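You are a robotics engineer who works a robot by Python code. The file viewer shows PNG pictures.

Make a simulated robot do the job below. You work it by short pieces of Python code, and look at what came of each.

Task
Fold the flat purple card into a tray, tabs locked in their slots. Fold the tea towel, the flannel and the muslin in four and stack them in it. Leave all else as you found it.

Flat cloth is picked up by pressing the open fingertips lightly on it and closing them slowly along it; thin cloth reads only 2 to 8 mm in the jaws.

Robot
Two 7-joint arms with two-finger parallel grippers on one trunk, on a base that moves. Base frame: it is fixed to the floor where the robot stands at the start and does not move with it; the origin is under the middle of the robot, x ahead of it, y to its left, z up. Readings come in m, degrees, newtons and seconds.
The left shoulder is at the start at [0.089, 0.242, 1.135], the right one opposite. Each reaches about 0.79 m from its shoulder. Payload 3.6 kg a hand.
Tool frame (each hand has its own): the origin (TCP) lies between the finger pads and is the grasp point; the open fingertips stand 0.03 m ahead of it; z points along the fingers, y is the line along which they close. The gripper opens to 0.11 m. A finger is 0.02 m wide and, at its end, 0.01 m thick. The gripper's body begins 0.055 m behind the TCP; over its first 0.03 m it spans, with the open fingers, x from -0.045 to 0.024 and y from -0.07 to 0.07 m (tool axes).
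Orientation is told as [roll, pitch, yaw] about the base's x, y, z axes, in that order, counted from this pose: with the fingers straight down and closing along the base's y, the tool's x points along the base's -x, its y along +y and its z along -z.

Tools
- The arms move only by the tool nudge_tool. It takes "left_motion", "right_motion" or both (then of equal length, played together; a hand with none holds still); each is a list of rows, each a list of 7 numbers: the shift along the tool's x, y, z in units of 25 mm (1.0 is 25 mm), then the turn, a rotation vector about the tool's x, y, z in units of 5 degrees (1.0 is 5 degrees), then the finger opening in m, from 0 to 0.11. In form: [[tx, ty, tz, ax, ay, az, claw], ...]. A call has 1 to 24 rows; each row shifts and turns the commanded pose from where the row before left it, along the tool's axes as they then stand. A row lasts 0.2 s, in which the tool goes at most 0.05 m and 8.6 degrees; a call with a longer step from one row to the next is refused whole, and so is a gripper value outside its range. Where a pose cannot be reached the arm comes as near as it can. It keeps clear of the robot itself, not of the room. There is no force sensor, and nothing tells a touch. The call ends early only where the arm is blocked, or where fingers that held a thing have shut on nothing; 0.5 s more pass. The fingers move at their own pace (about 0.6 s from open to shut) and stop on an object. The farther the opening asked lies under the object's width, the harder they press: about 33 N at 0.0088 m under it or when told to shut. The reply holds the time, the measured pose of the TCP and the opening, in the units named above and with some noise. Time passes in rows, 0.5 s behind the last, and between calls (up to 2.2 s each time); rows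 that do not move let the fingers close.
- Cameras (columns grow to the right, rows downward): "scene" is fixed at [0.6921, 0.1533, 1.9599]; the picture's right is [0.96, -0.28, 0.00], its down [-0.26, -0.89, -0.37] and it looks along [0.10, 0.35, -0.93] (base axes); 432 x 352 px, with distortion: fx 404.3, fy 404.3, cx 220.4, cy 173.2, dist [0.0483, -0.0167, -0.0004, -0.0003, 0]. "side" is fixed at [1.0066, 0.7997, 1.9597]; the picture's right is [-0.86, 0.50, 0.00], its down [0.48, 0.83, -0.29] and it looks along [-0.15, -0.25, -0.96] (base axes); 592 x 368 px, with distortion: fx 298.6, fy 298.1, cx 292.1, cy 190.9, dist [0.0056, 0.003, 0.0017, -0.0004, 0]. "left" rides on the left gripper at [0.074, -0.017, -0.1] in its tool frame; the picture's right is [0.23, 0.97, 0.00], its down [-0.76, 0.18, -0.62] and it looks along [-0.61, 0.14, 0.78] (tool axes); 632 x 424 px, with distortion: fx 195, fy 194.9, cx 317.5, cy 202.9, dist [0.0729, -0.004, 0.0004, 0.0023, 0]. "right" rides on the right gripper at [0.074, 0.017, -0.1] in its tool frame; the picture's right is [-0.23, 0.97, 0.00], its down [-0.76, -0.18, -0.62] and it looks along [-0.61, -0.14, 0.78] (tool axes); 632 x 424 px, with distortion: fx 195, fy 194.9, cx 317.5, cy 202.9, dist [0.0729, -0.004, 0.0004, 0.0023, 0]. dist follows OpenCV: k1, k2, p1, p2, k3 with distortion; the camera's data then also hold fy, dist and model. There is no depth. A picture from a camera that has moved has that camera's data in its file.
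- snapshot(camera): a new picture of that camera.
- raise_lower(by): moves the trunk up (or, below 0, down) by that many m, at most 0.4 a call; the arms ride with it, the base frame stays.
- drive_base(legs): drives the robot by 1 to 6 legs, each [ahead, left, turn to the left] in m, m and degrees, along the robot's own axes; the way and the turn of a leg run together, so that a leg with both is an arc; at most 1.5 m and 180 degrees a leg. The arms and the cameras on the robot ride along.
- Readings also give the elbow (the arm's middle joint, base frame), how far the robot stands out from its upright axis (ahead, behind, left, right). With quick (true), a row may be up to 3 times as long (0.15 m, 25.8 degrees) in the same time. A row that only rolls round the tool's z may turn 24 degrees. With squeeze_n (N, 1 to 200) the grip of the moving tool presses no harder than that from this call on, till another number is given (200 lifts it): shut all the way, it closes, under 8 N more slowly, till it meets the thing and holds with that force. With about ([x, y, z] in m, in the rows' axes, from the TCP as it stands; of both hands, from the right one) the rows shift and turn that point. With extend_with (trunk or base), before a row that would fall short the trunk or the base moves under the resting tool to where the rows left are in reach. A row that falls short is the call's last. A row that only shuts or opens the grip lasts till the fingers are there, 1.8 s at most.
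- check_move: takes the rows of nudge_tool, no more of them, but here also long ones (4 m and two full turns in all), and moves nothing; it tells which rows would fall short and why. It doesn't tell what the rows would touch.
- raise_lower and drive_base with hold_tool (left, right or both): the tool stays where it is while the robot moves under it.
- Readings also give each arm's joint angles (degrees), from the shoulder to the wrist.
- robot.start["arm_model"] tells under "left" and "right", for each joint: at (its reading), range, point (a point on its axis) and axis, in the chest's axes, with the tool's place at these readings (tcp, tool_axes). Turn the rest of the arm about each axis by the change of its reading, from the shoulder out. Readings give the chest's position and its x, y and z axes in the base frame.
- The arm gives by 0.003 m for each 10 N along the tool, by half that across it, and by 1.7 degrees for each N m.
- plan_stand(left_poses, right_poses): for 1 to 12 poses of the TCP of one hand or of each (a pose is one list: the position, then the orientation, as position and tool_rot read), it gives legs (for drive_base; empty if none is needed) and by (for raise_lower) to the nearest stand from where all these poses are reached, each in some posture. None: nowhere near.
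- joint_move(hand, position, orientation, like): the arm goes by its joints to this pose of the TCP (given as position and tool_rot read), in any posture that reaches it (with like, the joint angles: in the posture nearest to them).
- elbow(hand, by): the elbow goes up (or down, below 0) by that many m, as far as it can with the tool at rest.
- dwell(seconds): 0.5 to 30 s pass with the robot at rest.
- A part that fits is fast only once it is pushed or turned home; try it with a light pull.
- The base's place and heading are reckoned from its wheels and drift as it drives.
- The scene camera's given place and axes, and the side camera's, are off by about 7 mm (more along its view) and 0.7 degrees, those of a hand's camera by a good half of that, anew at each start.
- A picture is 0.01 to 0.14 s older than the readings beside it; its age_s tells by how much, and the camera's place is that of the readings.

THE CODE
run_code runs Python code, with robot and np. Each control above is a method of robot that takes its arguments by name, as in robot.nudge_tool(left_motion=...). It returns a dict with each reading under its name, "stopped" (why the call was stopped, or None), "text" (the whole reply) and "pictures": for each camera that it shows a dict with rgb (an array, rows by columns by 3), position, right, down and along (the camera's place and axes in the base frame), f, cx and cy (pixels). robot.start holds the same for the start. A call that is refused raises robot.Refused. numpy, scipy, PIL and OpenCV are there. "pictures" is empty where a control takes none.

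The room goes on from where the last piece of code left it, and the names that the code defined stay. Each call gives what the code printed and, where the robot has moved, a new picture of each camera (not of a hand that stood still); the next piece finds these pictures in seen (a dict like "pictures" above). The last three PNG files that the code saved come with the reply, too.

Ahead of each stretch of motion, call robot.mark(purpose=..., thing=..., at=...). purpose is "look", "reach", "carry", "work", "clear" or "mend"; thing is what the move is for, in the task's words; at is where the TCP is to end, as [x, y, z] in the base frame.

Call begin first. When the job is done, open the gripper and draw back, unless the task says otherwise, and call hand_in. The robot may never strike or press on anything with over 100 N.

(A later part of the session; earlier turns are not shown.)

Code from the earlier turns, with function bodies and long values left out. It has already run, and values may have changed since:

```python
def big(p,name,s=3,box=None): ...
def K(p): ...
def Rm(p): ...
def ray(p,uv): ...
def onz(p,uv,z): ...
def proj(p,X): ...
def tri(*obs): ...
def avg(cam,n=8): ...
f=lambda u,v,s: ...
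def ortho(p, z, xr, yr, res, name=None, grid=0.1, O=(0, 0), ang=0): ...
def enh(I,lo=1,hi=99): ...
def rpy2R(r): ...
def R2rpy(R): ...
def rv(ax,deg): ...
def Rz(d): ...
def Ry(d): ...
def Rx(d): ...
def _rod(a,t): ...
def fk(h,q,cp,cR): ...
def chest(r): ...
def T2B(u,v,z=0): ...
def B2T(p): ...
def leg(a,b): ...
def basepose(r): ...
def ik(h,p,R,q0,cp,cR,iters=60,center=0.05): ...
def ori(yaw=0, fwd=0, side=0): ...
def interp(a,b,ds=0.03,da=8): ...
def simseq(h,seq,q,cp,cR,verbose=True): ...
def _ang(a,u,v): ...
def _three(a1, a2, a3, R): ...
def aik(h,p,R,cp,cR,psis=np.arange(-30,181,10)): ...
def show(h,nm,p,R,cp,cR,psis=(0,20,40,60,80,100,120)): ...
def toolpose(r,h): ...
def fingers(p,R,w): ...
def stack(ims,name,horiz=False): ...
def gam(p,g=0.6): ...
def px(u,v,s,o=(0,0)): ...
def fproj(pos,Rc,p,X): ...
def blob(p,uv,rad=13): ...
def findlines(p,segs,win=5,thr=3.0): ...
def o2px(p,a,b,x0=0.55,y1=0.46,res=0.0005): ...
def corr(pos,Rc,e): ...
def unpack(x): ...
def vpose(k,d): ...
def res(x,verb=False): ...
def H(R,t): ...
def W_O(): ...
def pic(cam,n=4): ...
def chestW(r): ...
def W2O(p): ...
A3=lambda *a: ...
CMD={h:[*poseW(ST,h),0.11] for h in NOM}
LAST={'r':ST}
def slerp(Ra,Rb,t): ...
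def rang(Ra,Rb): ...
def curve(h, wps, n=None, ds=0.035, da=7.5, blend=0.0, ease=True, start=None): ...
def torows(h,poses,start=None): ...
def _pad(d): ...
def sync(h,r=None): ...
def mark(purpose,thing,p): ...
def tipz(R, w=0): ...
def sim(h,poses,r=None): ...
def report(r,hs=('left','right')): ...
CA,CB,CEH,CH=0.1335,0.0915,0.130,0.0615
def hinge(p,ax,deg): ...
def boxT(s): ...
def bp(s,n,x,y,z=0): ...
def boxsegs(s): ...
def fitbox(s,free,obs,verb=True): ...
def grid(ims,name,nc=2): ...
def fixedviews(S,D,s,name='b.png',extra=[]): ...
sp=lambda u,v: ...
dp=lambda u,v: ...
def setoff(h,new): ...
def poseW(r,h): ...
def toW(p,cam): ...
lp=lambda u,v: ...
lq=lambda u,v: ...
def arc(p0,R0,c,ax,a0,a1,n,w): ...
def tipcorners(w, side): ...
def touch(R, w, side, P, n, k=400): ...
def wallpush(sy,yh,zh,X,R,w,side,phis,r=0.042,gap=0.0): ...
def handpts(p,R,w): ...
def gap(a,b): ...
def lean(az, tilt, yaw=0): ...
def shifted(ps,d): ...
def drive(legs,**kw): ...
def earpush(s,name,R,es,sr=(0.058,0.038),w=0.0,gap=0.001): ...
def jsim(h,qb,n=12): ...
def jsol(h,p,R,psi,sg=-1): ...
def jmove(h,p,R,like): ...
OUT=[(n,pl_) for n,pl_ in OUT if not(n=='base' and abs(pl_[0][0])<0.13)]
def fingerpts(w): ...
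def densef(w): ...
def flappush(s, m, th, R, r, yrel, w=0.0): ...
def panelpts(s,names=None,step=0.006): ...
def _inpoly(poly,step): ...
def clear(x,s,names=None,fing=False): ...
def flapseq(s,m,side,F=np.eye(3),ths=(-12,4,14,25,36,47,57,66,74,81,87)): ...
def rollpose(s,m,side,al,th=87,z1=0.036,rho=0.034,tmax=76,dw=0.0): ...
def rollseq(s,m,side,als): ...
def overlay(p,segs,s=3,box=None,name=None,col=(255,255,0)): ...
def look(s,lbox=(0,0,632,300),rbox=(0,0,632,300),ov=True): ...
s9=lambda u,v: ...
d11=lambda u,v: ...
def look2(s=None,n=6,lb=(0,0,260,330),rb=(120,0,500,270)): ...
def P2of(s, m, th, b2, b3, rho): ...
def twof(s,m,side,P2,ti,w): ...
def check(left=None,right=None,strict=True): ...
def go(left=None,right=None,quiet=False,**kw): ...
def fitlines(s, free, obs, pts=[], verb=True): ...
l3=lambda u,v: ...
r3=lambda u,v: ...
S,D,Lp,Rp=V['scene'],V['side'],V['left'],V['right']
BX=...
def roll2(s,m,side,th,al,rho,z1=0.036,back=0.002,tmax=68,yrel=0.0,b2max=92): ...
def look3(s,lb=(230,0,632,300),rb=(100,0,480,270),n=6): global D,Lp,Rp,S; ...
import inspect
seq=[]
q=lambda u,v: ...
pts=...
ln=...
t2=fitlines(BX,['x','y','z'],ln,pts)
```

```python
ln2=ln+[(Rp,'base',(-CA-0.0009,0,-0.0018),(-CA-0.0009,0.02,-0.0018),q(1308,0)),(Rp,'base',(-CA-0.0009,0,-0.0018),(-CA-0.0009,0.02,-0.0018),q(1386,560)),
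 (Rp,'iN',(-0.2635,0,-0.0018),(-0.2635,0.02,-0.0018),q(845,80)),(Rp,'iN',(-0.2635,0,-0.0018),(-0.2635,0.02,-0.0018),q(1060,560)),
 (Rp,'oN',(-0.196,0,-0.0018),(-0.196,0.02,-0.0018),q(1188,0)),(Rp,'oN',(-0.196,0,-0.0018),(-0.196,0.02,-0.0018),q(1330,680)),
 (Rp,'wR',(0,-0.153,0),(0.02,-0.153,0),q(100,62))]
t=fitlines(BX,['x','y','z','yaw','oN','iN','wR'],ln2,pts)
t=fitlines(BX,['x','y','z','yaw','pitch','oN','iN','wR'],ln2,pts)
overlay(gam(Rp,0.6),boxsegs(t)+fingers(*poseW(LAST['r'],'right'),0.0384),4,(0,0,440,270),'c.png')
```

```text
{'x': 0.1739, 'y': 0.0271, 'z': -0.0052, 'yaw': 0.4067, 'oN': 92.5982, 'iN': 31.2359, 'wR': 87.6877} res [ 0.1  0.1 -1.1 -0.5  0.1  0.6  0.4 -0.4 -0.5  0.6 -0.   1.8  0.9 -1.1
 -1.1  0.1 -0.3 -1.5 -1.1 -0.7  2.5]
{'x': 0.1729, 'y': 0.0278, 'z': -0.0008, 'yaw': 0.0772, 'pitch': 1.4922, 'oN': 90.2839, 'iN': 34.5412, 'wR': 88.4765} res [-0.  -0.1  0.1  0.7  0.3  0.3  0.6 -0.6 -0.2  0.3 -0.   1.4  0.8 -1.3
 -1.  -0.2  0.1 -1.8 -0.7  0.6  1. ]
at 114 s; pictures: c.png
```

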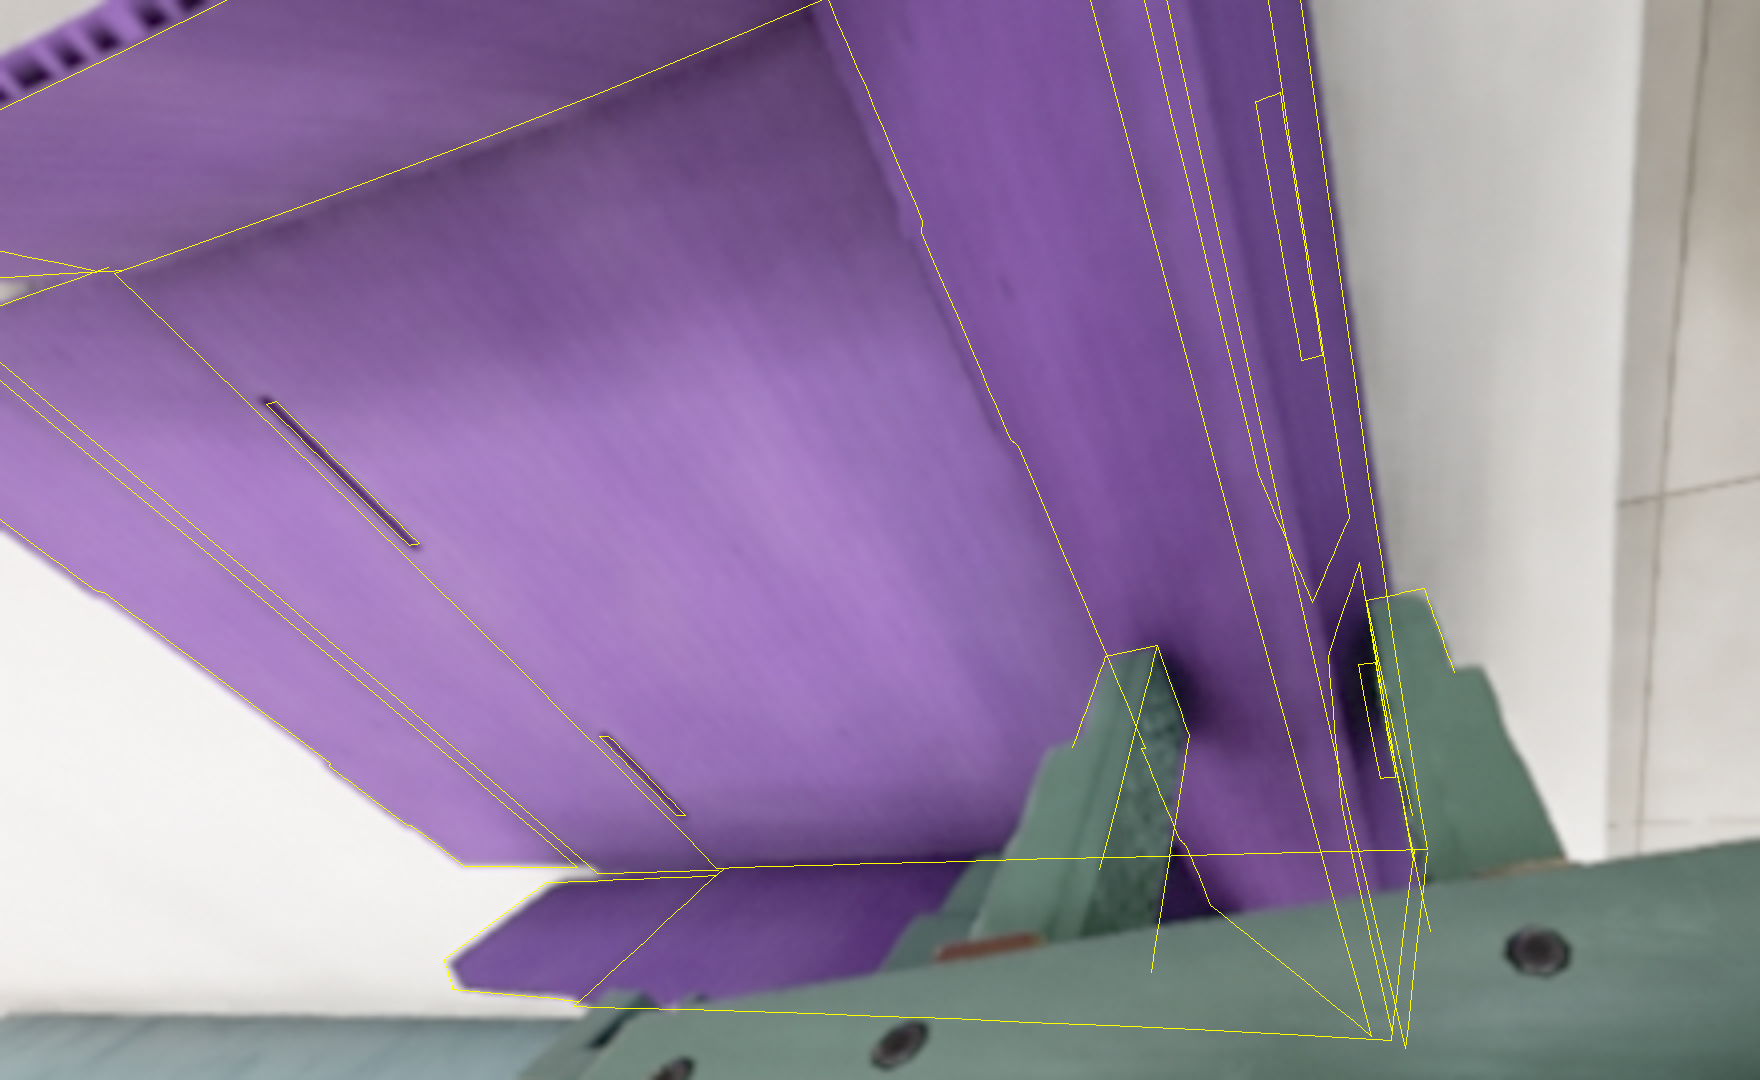

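```python
mark('work','purple card: near inner wall',seq[13][0])
go(right=seq[8:14]);print(LAST['r']['text'][:2000]);report(LAST['r'])
BX.update(sN=92,iN=80);look3(BX)
overlay(gam(Rp,0.6),[],4,(100,0,440,270),'c.png')
```

```text
r p [0.0477 0.0381 0.0631] err mm [2.7 1.4 4.5] rot [ 0.3 -0.3  0.1] w 0.0192 q [  35  -12  -35   78   60 -138    4]
time_s: 115.0
left_position: [1.2141, 0.5471, 0.8476]
left_tool_rot: [0.1, -0.1, 11.5]
left_gripper_width: 0.0024
left_joint angles: [59.4, -0.4, -44.7, 45.1, 69.1, -108.3, -117.2]
left_elbow: [1.4941, 0.4798, 1.0661]
right_position: [1.3204, 0.6471, 0.8571]
right_tool_rot: [-0.5, -0.3, -79.1]
right_gripper_width: 0.0192
right_joint angles: [35.3, -12.1, -35.4, 77.9, 60.3, -137.7, 4.1]
right_elbow: [1.4958, 0.871, 0.985]
right joints allow a turn about the tool's z of: [10.0, -180.0]
trunk travel left (down, up): [-0.352, 0.412]
robot x, y, heading: [1.7527, 0.7691, -166.4]
stands out: [0.68, 0.29, 0.31, 0.3]
chest position: [1.7165, 0.7596, 1.2379]
chest axes: [[-0.9662, -0.2349, -0.1057], [0.2362, -0.9717, 0.0001], [-0.1027, -0.0249, 0.9944]]
 l p [0.1688 0.1164 0.0416] err mm [ 0.8  0.8 -0.4] rot [-0.1  0.1  0.2] w 0.0024 q [  59    0  -45   45   69 -108 -117]
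 r p [0.0477 0.0381 0.0631] err mm [2.7 1.4 4.5] rot [ 0.3 -0.3  0.1] w 0.0192 q [  35  -12  -35   78   60 -138    4]
at 115 s; pictures: scene, right, side, b.png, d.png, c.png
```

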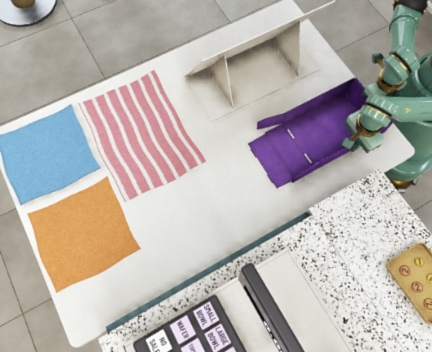

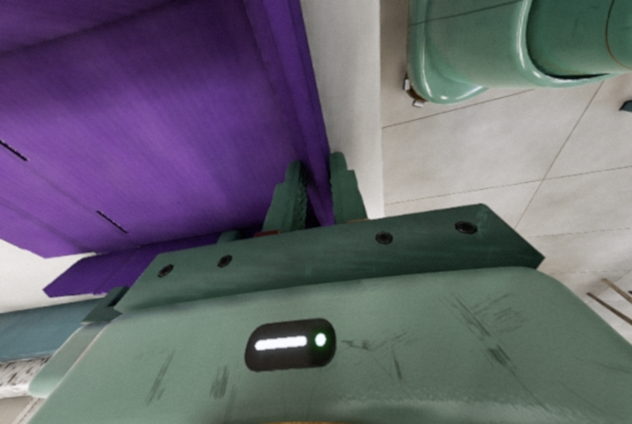

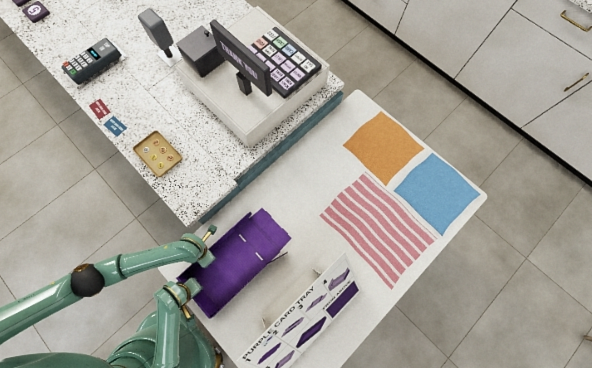

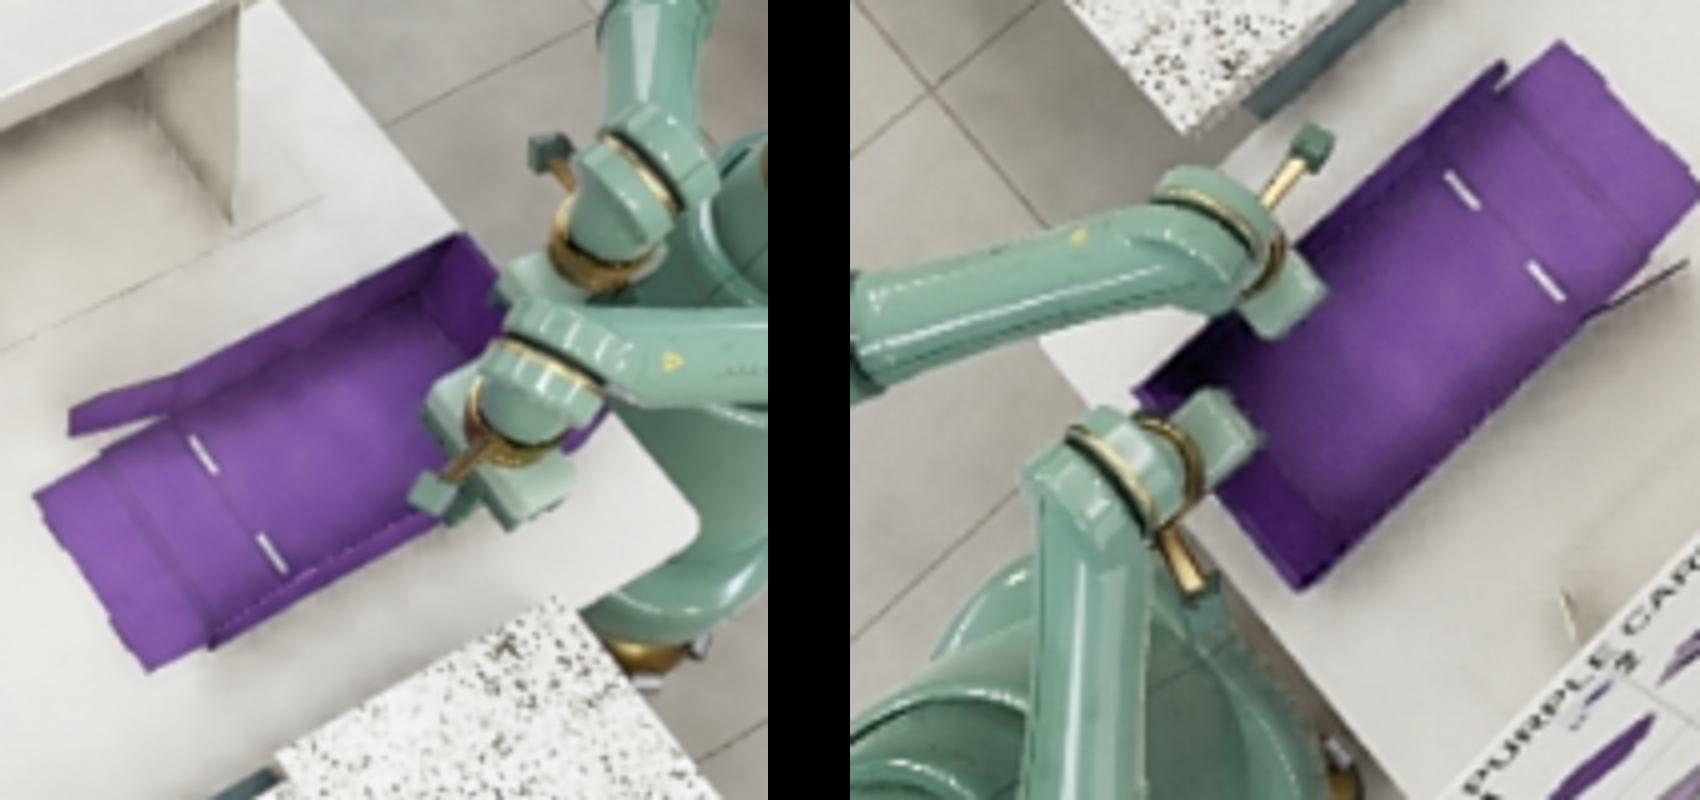

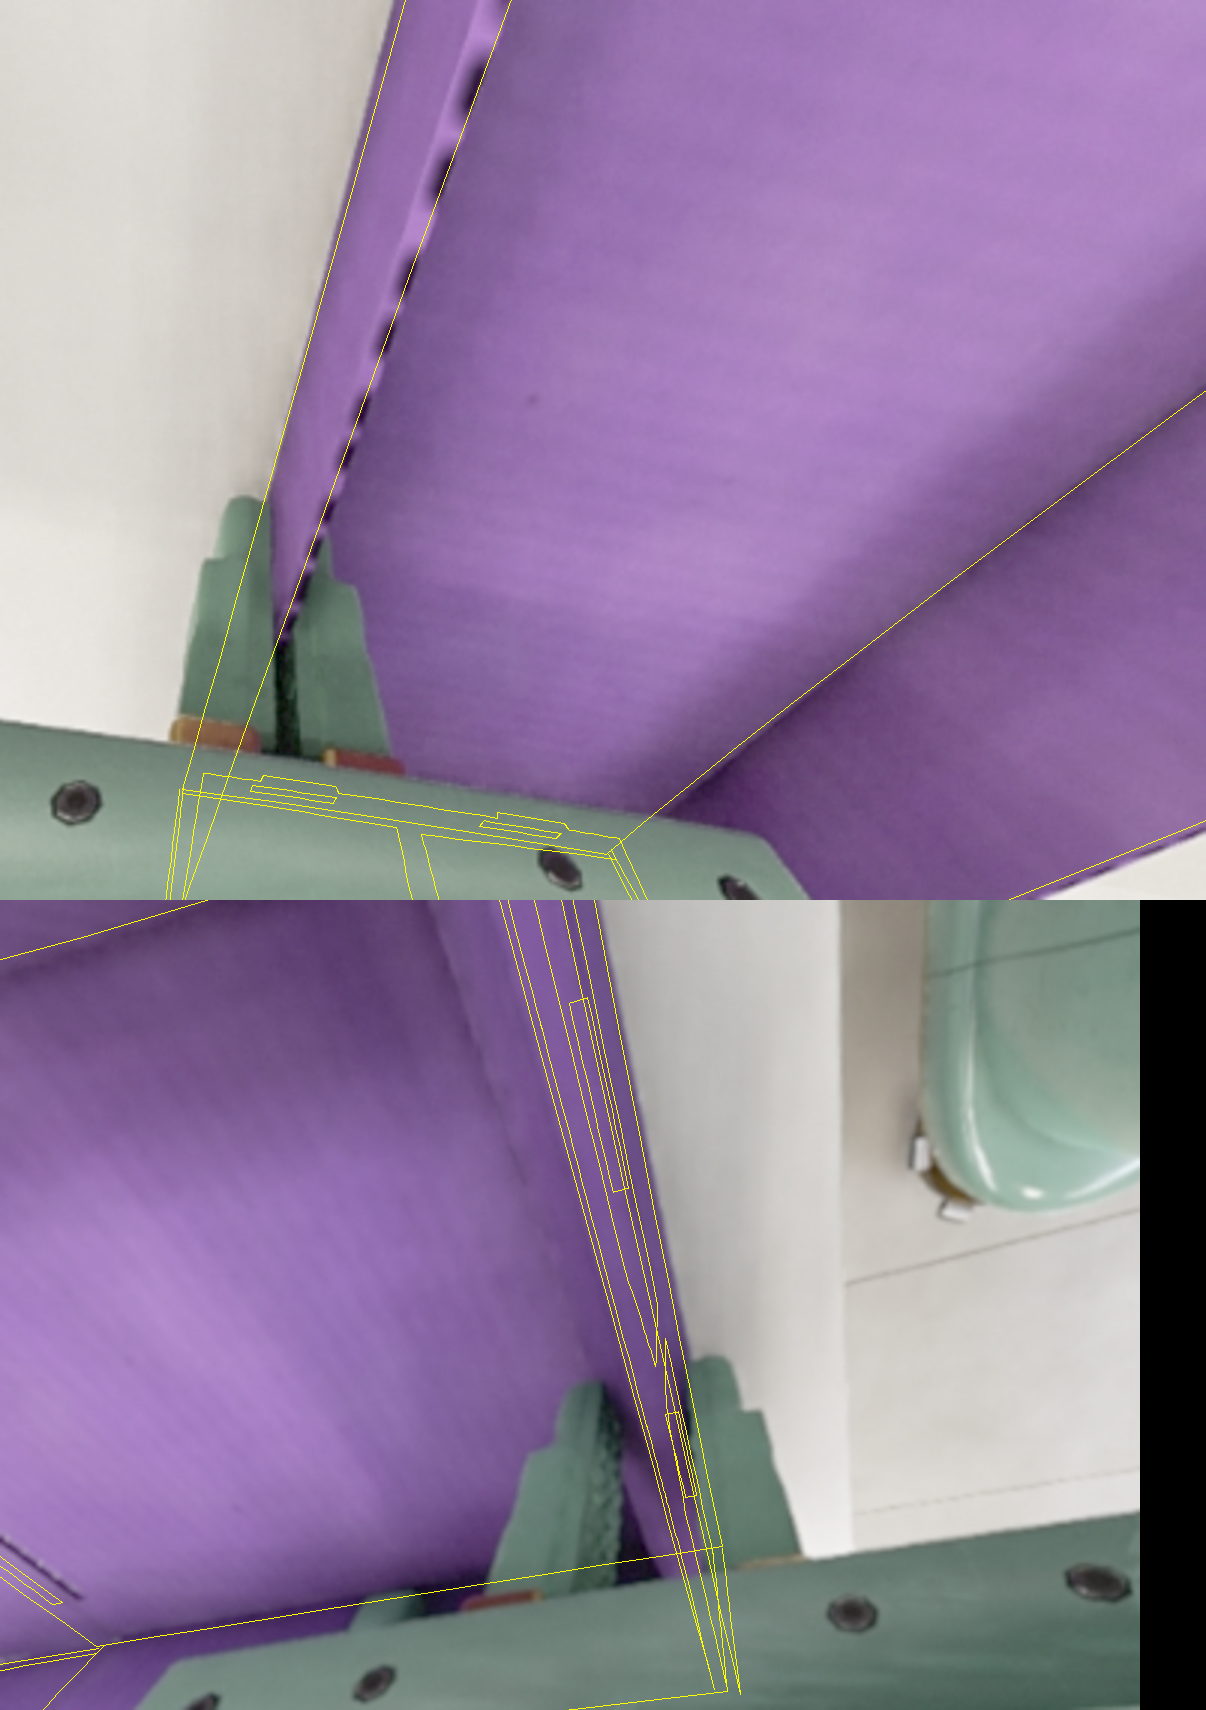

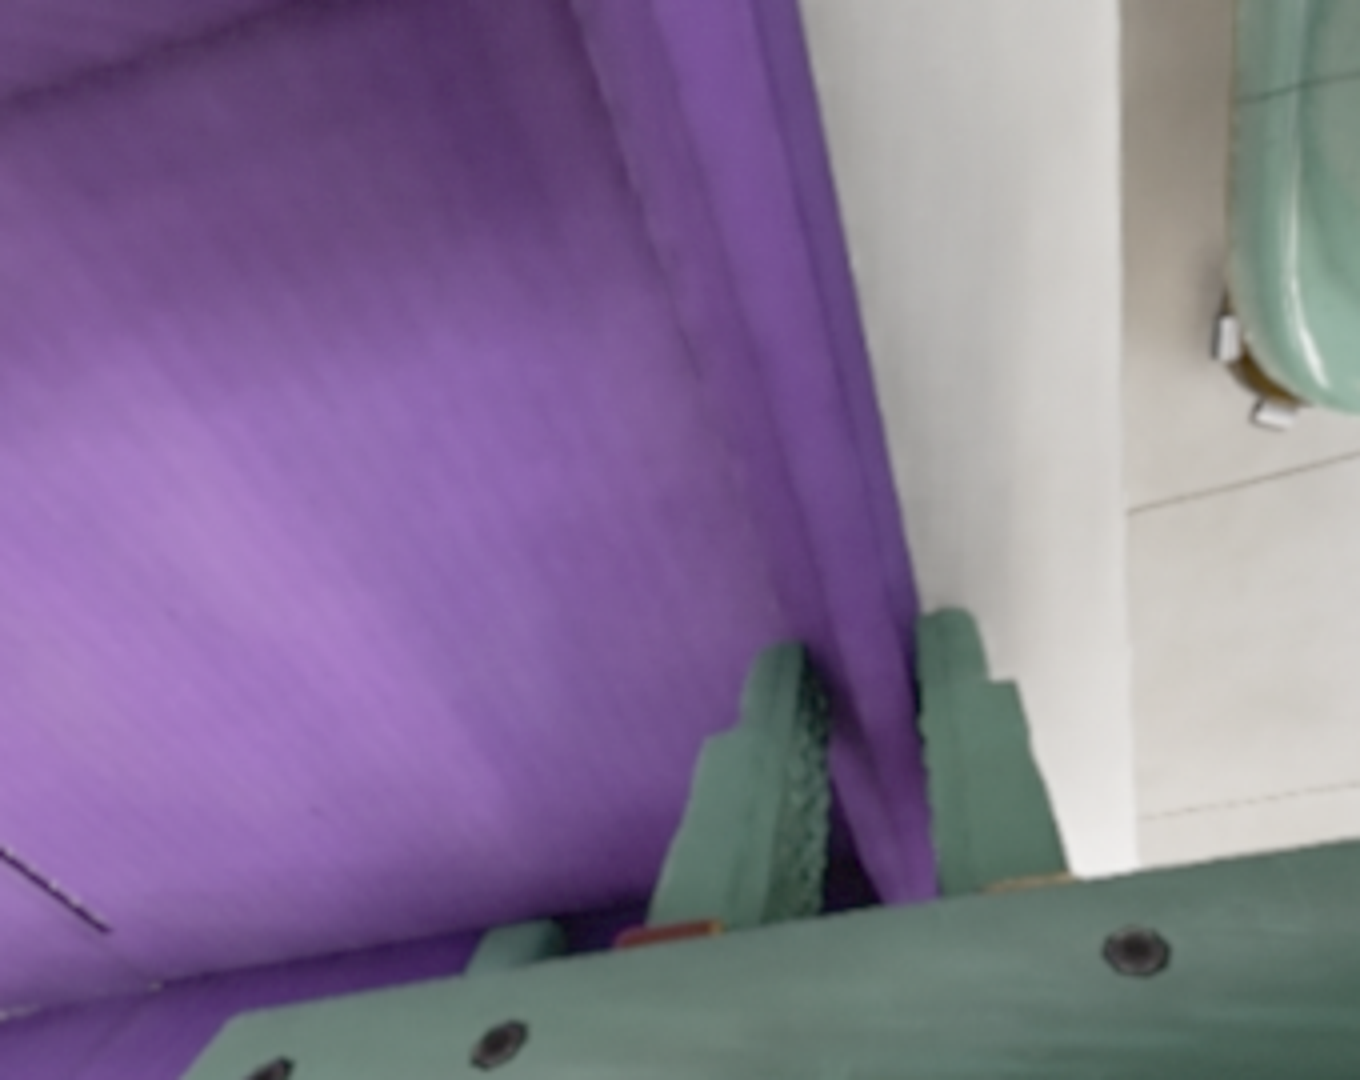

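```python
R0=seq[12][1];y0=0.0372
ps=[[A3(0.0462,y0,0.0630),R0,0.0125],[A3(0.0445,y0,0.0645),R0,0.006],[A3(0.0432,y0,0.065),R0,0.0],[A3(0.0430,y0,0.065),R0,0.0]]
mark('work','purple card: near tabs into their slots',ps[-1][0])
r=go(right=ps);print(r['text'][:100]);report(r)
BX.update(sN=90,iN=90);look3(BX)
overlay(gam(Rp,0.6),[],4,(100,0,440,270),'c.png')
```

```text
r p [0.045  0.0374 0.0648] err mm [ 2.   0.2 -0.2] rot [ 0.1 -0.7  0.1] w 0.0180 q [  36  -11  -37   79   62 -138    6]
time_s: 115.9
left_position: [1.2152, 0.5488, 0.8478]
left_tool_rot: [0.3, -0.4, 11.4]
left_gripper_
 l p [0.1674 0.115  0.0418] err mm [-0.6 -0.7 -0.2] rot [-0.3  0.4  0.1] w 0.0024 q [  59    0  -45   45   69 -109 -117]
 r p [0.045  0.0374 0.0648] err mm [ 2.   0.2 -0.2] rot [ 0.1 -0.7  0.1] w 0.0180 q [  36  -11  -37   79   62 -138    6]
at 116 s; pictures: scene, side, b.png, d.png, c.png
```

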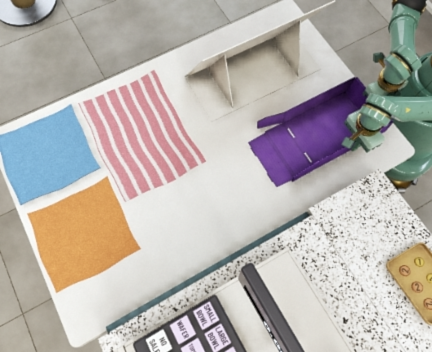

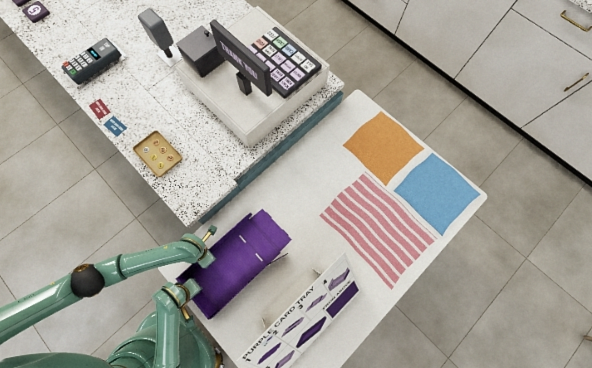

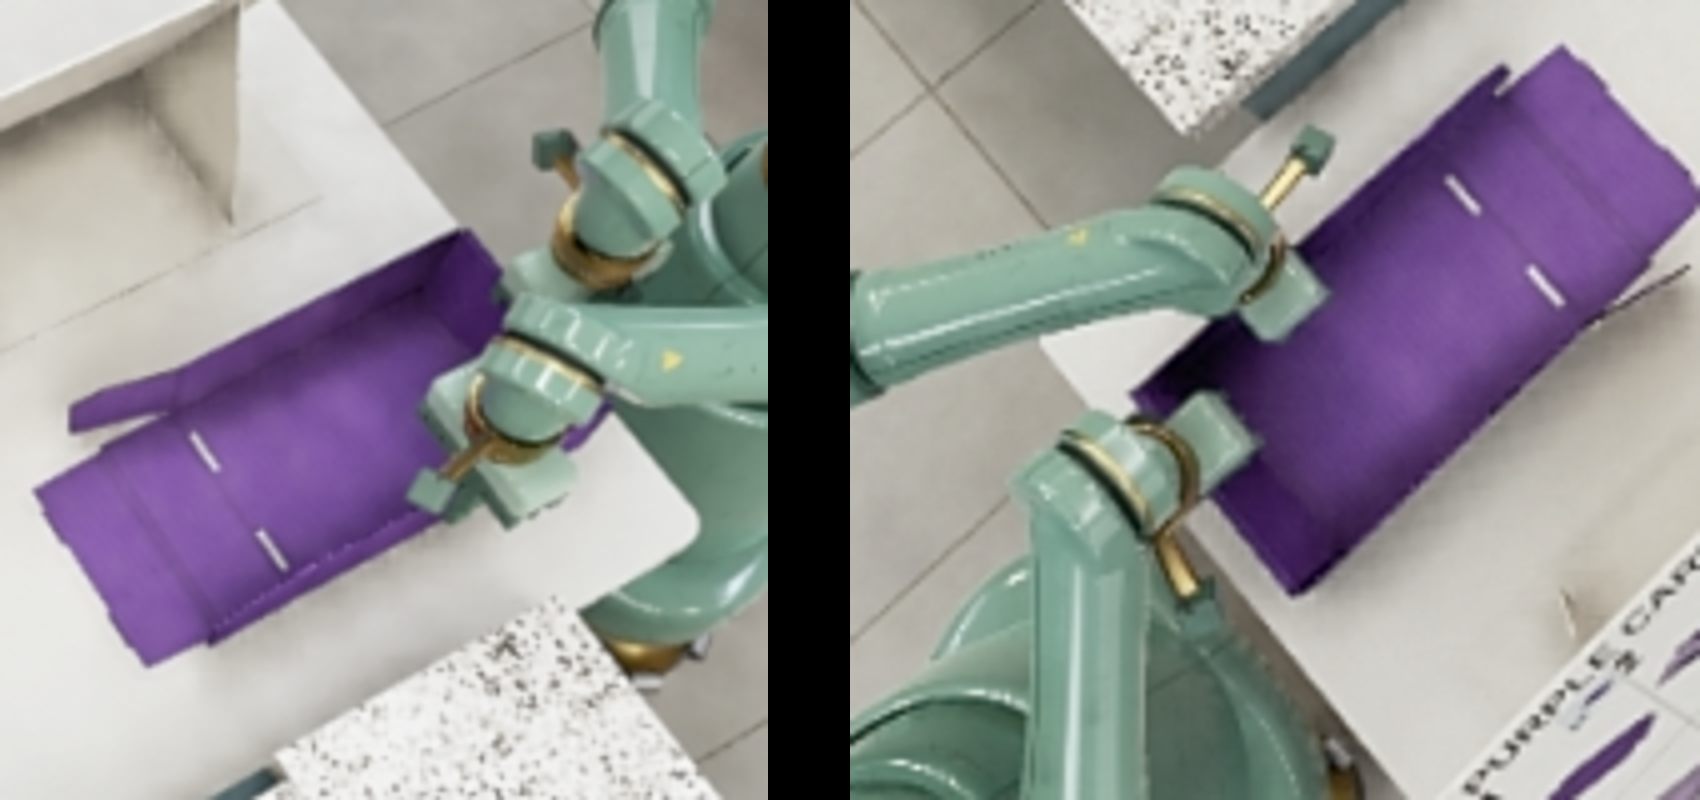

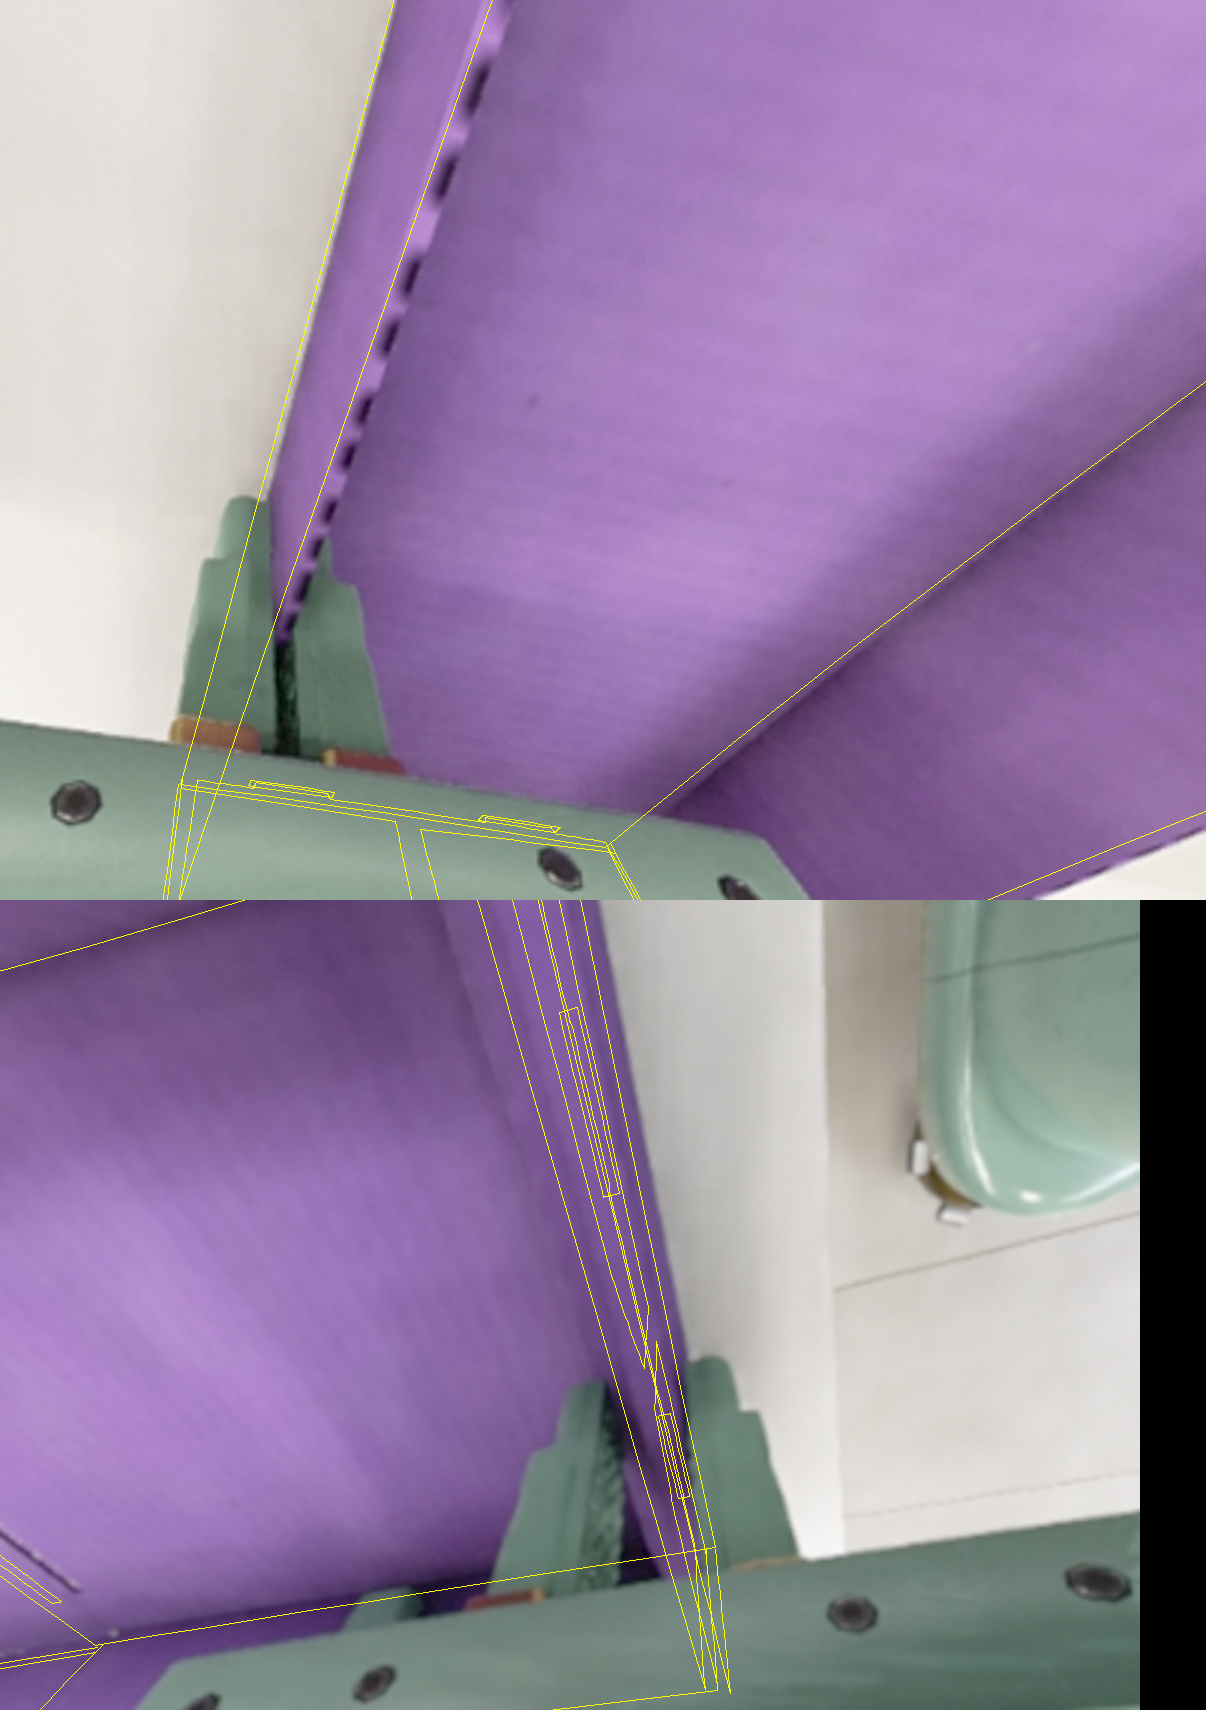

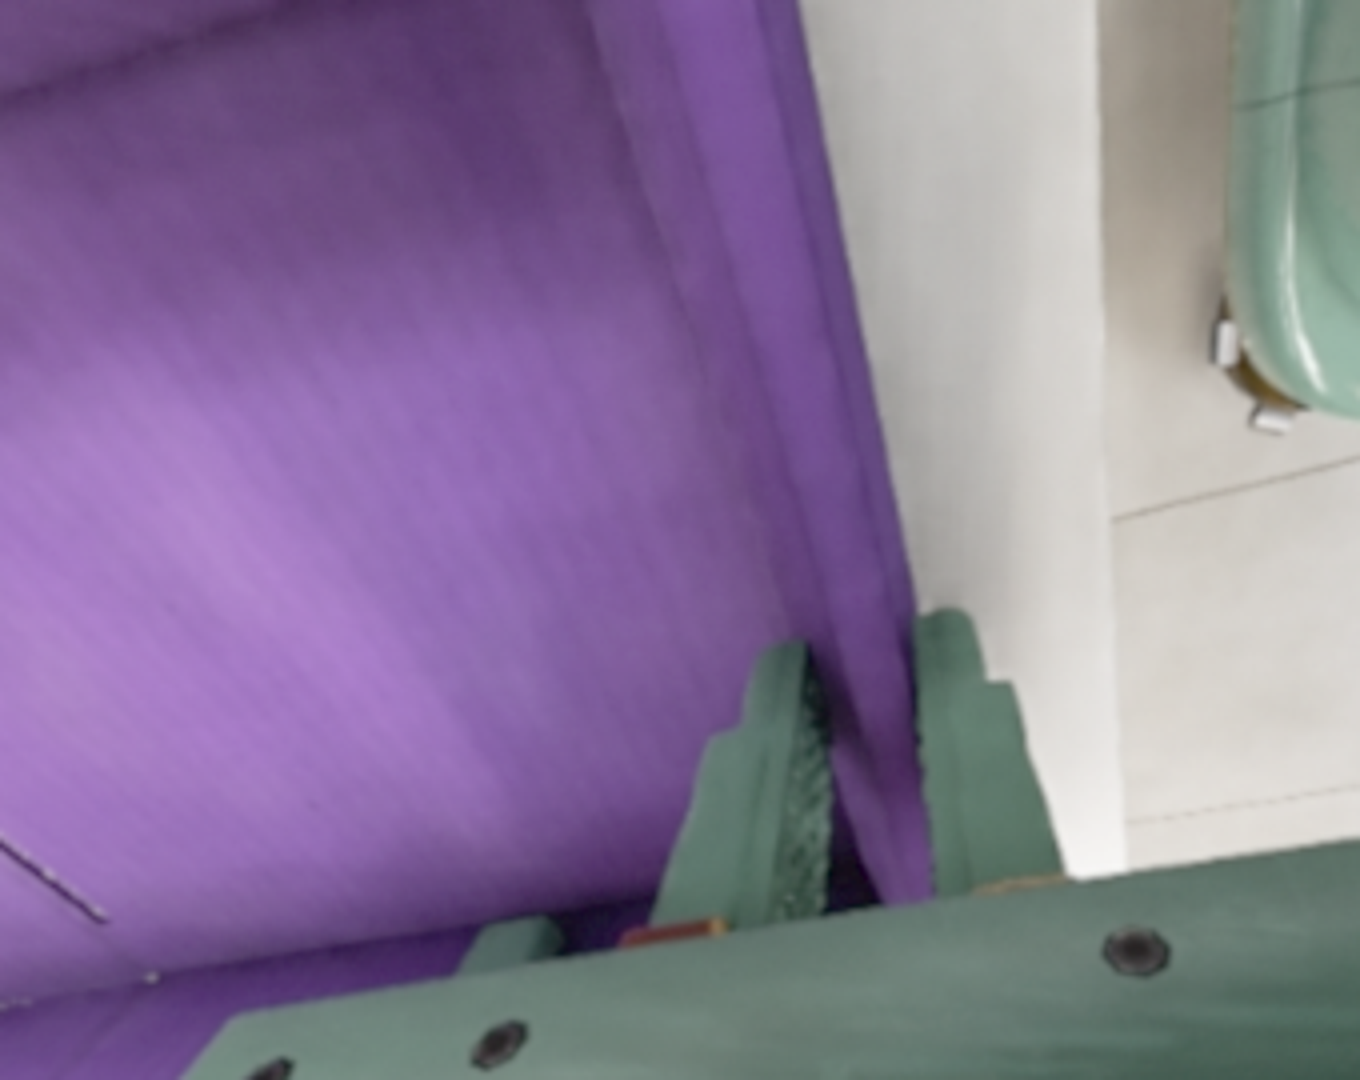

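```python
Rp=pic('right',12);S=pic('scene',12);D=pic('side',12)
def enh(p,box,s,lo=None,hi=None):
    a=p['rgb'][box[1]:box[3],box[0]:box[2]].astype(float);g=a[...,0]*0.4+a[...,2]*0.6
    lo=lo or np.percentile(g,1);hi=hi or np.percentile(g[g<170],99)
    q=dict(p);G_=np.clip((p['rgb'][...,0]*0.4+p['rgb'][...,2]*0.6-lo)/(hi-lo),0,1);q['rgb']=np.repeat((G_*255).astype(np.uint8)[...,None],3,2);return q
stack([overlay(enh(Rp,(220,0,340,220),5),[],5,(200,0,360,230)),overlay(enh(S,(325,70,375,125),10),[],16,(325,65,385,135))],'c.png',True)
```

```text
at 116 s; pictures: c.png
```

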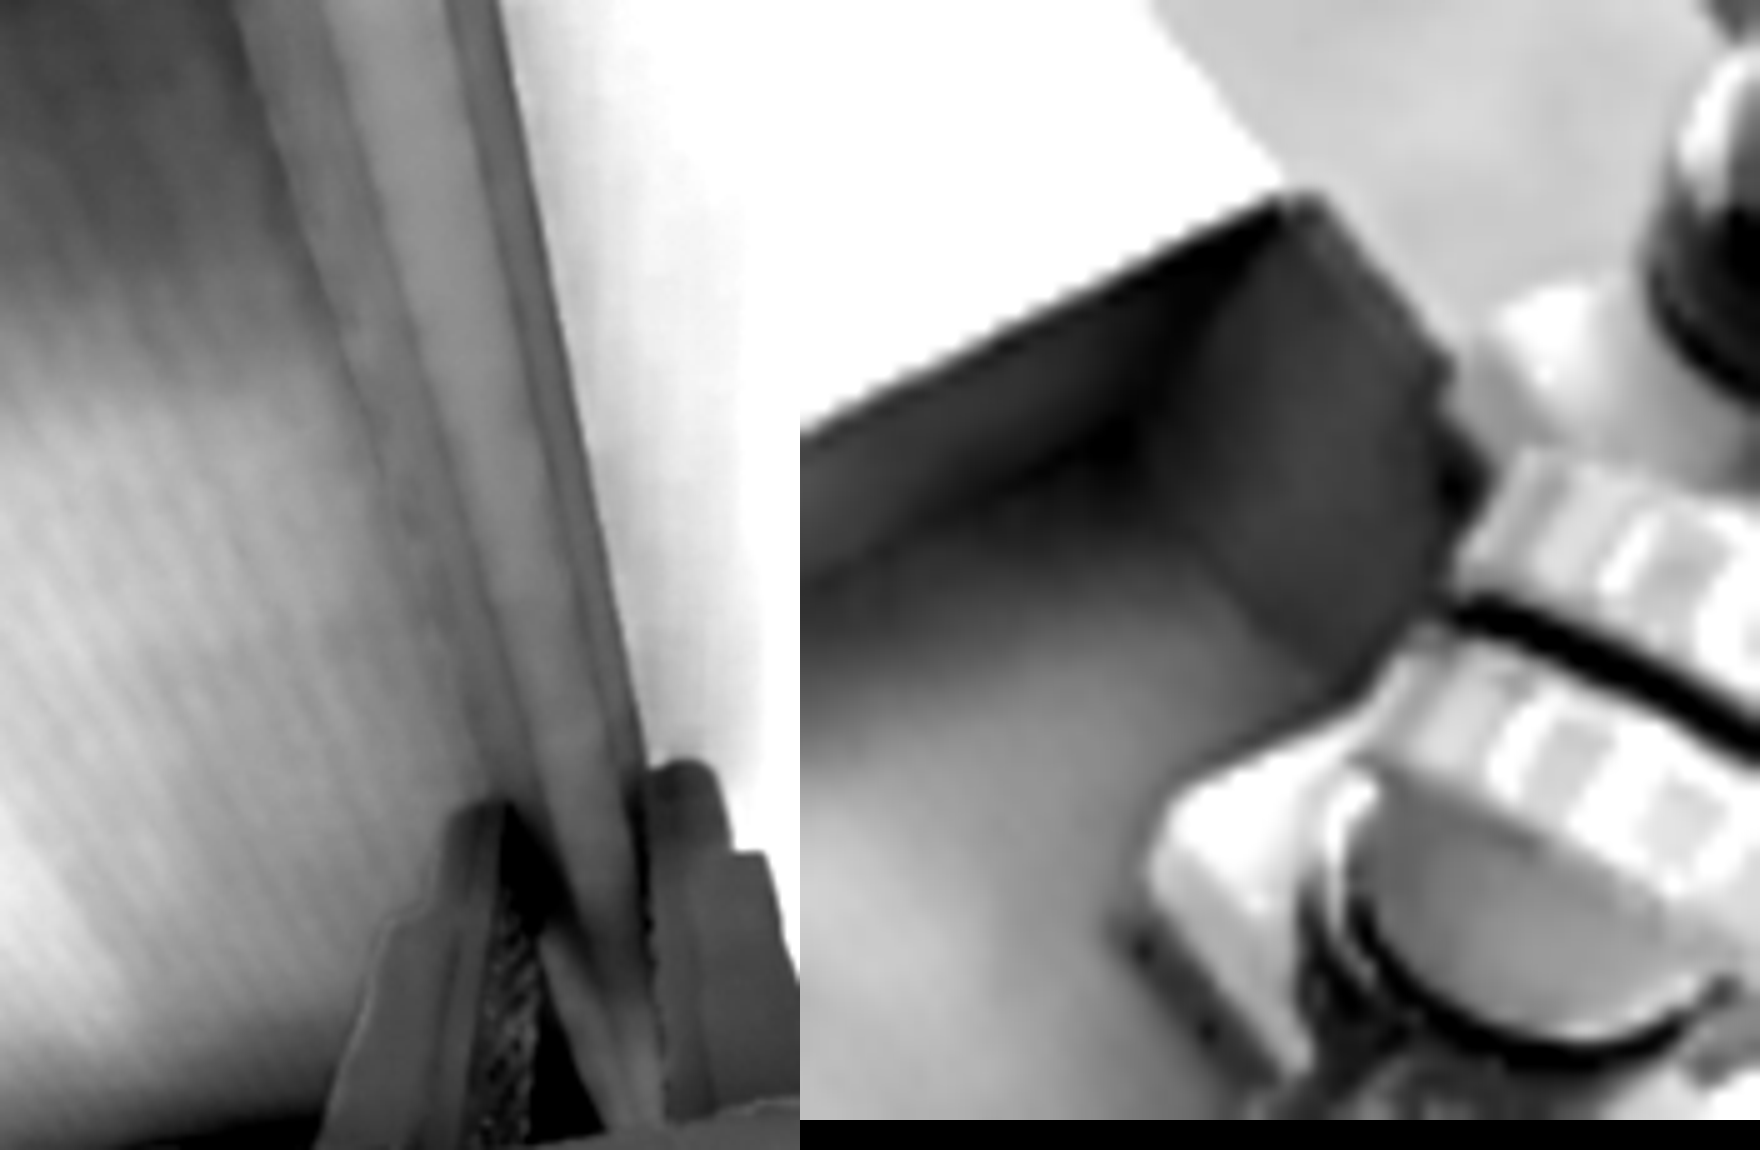

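```python
q=lambda u,v:A3(u+.5,v+.5)/5-.5+A3(200,0)
for nm,z,uv in [('inner bottom',0.004,[(232,0),(330,340),(440,660)]),('h3',0.0645,[(322,0),(410,330),(520,700)]),('h2',0.0645,[(445,0),(515,330),(600,700)]),('h1',0.001,[(498,0),(560,330),(635,700)])]:
    print(nm,[onz(Rp,q(*a),z).round(4) for a in uv])
print(Rp['position'])
```

```text
inner bottom [array([ 0.0646, -0.0558,  0.004 ]), array([ 0.0663, -0.026 ,  0.004 ]), array([0.0658, 0.0166, 0.004 ])]
h3 [array([ 0.0443, -0.0453,  0.0645]), array([ 0.0447, -0.0271,  0.0645]), array([0.0443, 0.0044, 0.0645])]
h2 [array([ 0.036 , -0.0434,  0.0645]), array([ 0.0362, -0.0252,  0.0645]), array([0.0362, 0.0063, 0.0645])]
h1 [array([ 0.0359, -0.0496,  0.001 ]), array([ 0.0363, -0.0199,  0.001 ]), array([0.0363, 0.0314, 0.001 ])]
[ 0.0268 -0.0313  0.1651]
at 116 s; pictures: none, as the robot has not moved
```

```python
def pinchpose(Xo,ztip,ti,w,y=0.0372,ztop=0.064):
    # outer finger's face on the outer wall (X=Xo); ti<0: touches the wall's top edge
    R=lean(0,ti,90);up=A3(np.cos(np.radians(ti)),0,np.sin(np.radians(ti)))
    xo=Xo+min(0,np.tan(np.radians(ti)))*(ztop-ztip);tipin=A3(xo+w*up[0],y,ztip)
    return [tipin-up*w/2-R[:,2]*0.03,R,w]
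ps=[pinchpose(0.0358,z,ti,w) for z,ti,w in[(0.033,-0.5,0.021),(0.026,-2,0.025),(0.017,-3.5,0.030),(0.0115,-4,0.0325)]]
for x,wc in zip(ps,(0.021,0.026,0.030,0.030)):print(x[0].round(4),gap(x,CMD['left']));x[2]=wc
check(right=ps)
mark('work','purple card: near tabs into their slots',ps[-1][0])
r=go(right=ps);report(r)
def xsec():
    global Rp
    Rp=pic('right',10);overlay(enh(Rp,(220,0,340,220),5),[],5,(180,0,380,230),'c.png')
xsec()
```

```text
[0.0463 0.0372 0.0631] 0.039433029558989176
[0.048  0.0372 0.0564] 0.03631644270188713
[0.0497 0.0372 0.0479] 0.02974286990277423
[0.0504 0.0372 0.0426] 0.028301720544802924
check 4 every row is in reach
 r p [0.0513 0.0381 0.0427] err mm [0.8 0.9 0.1] rot [-0.  -0.3 -0.2] w 0.0309 q [  38  -11  -37   70   62 -133    1]
 l p [0.1682 0.1163 0.0413] err mm [ 0.2  0.7 -0.7] rot [-0.3  0.3  0. ] w 0.0024 q [  59    0  -45   45   69 -108 -118]
 r p [0.0513 0.0381 0.0427] err mm [0.8 0.9 0.1] rot [-0.  -0.3 -0.2] w 0.0309 q [  38  -11  -37   70   62 -133    1]
at 117 s; pictures: scene, right, side, c.png
```

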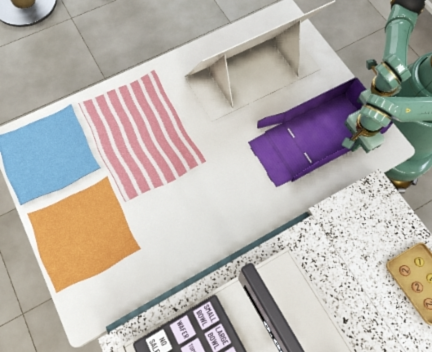

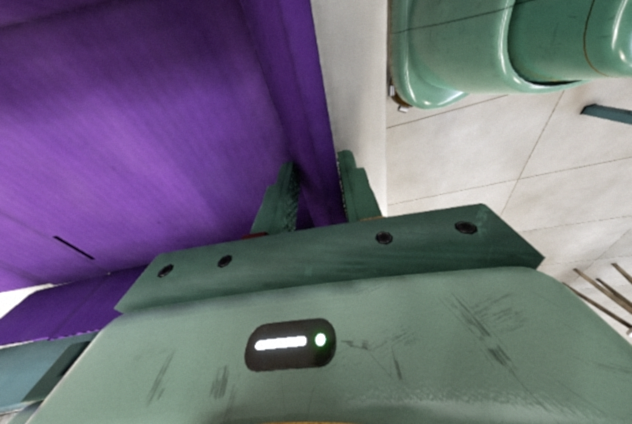

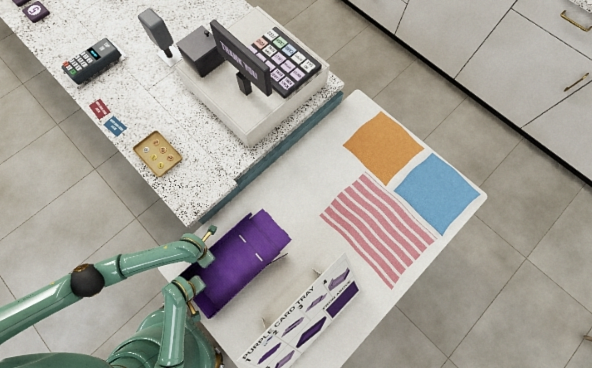

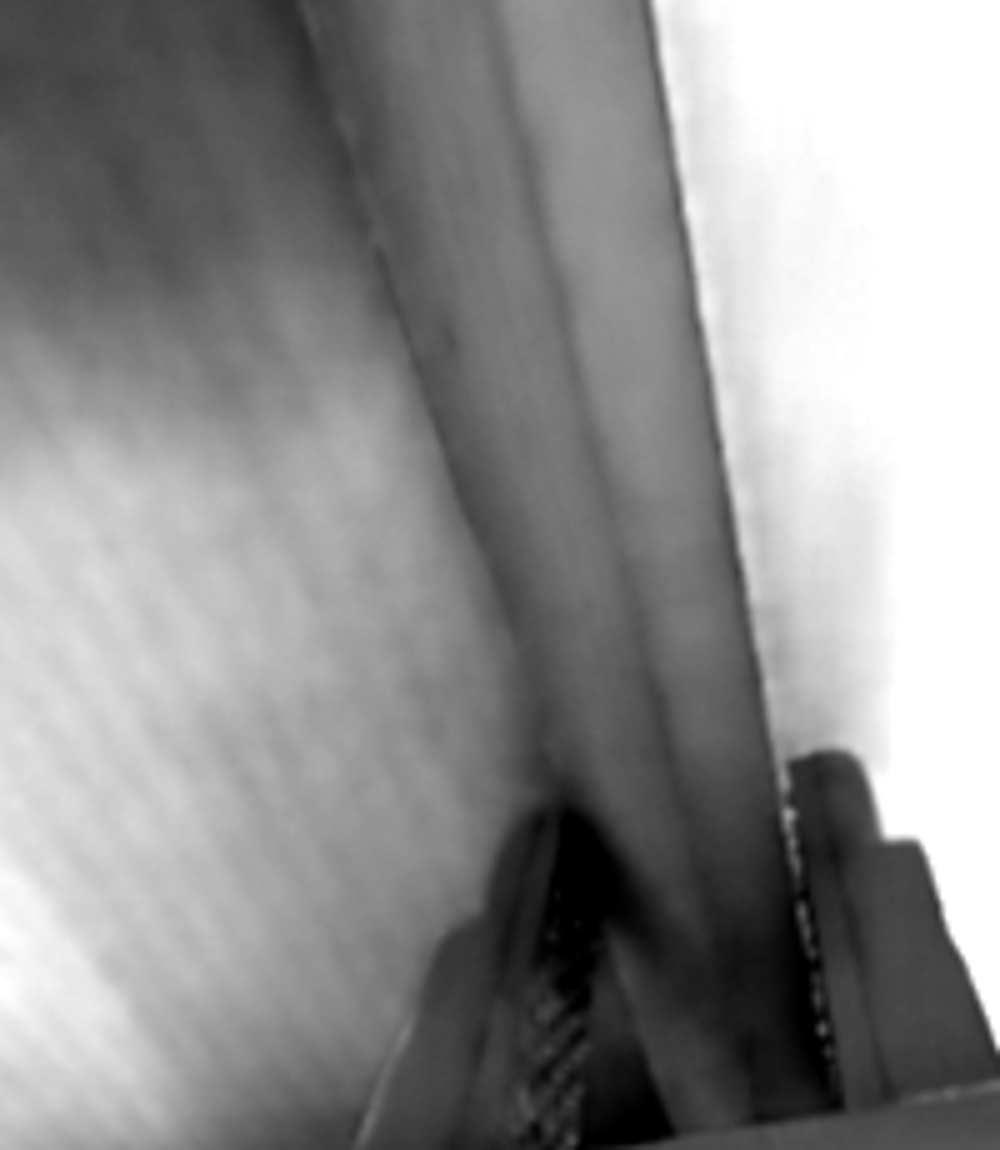

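```python
ps=[pinchpose(0.0358,z,ti,w) for z,ti,w in[(0.0118,-3.5,0.029),(0.0121,-2.7,0.025),(0.0125,-1.9,0.021)]]
for x,wc in zip(ps,(0.023,0.017,0.0125)):x[2]=wc
r=go(right=ps,squeeze_n=40);report(r);print([k for k in r.keys()])
xsec()
```

```text
r p [0.0472 0.038  0.0433] err mm [1.6 0.8 0.5] rot [ 0.2 -0.8 -0.1] w 0.0186 q [  37  -10  -38   74   60 -132    2]
 l p [0.1685 0.1167 0.0413] err mm [ 0.5  1.  -0.7] rot [-0.2  0.   0.1] w 0.0024 q [  59    0  -45   45   69 -108 -117]
 r p [0.0472 0.038  0.0433] err mm [1.6 0.8 0.5] rot [ 0.2 -0.8 -0.1] w 0.0186 q [  37  -10  -38   74   60 -132    2]
['stopped', 'text', 'time_s', 'left_position', 'left_tool_rot', 'left_gripper_width', 'left_joint angles', 'left_elbow', 'right_position', 'right_tool_rot', 'right_gripper_width', 'right_joint angles', 'right_elbow', "right joints allow a turn about the tool's z of", 'trunk travel left (down, up)', 'robot x, y, heading', 'stands out', 'chest position', 'chest axes', 'pictures']
at 118 s; pictures: scene, right, side, c.png
```

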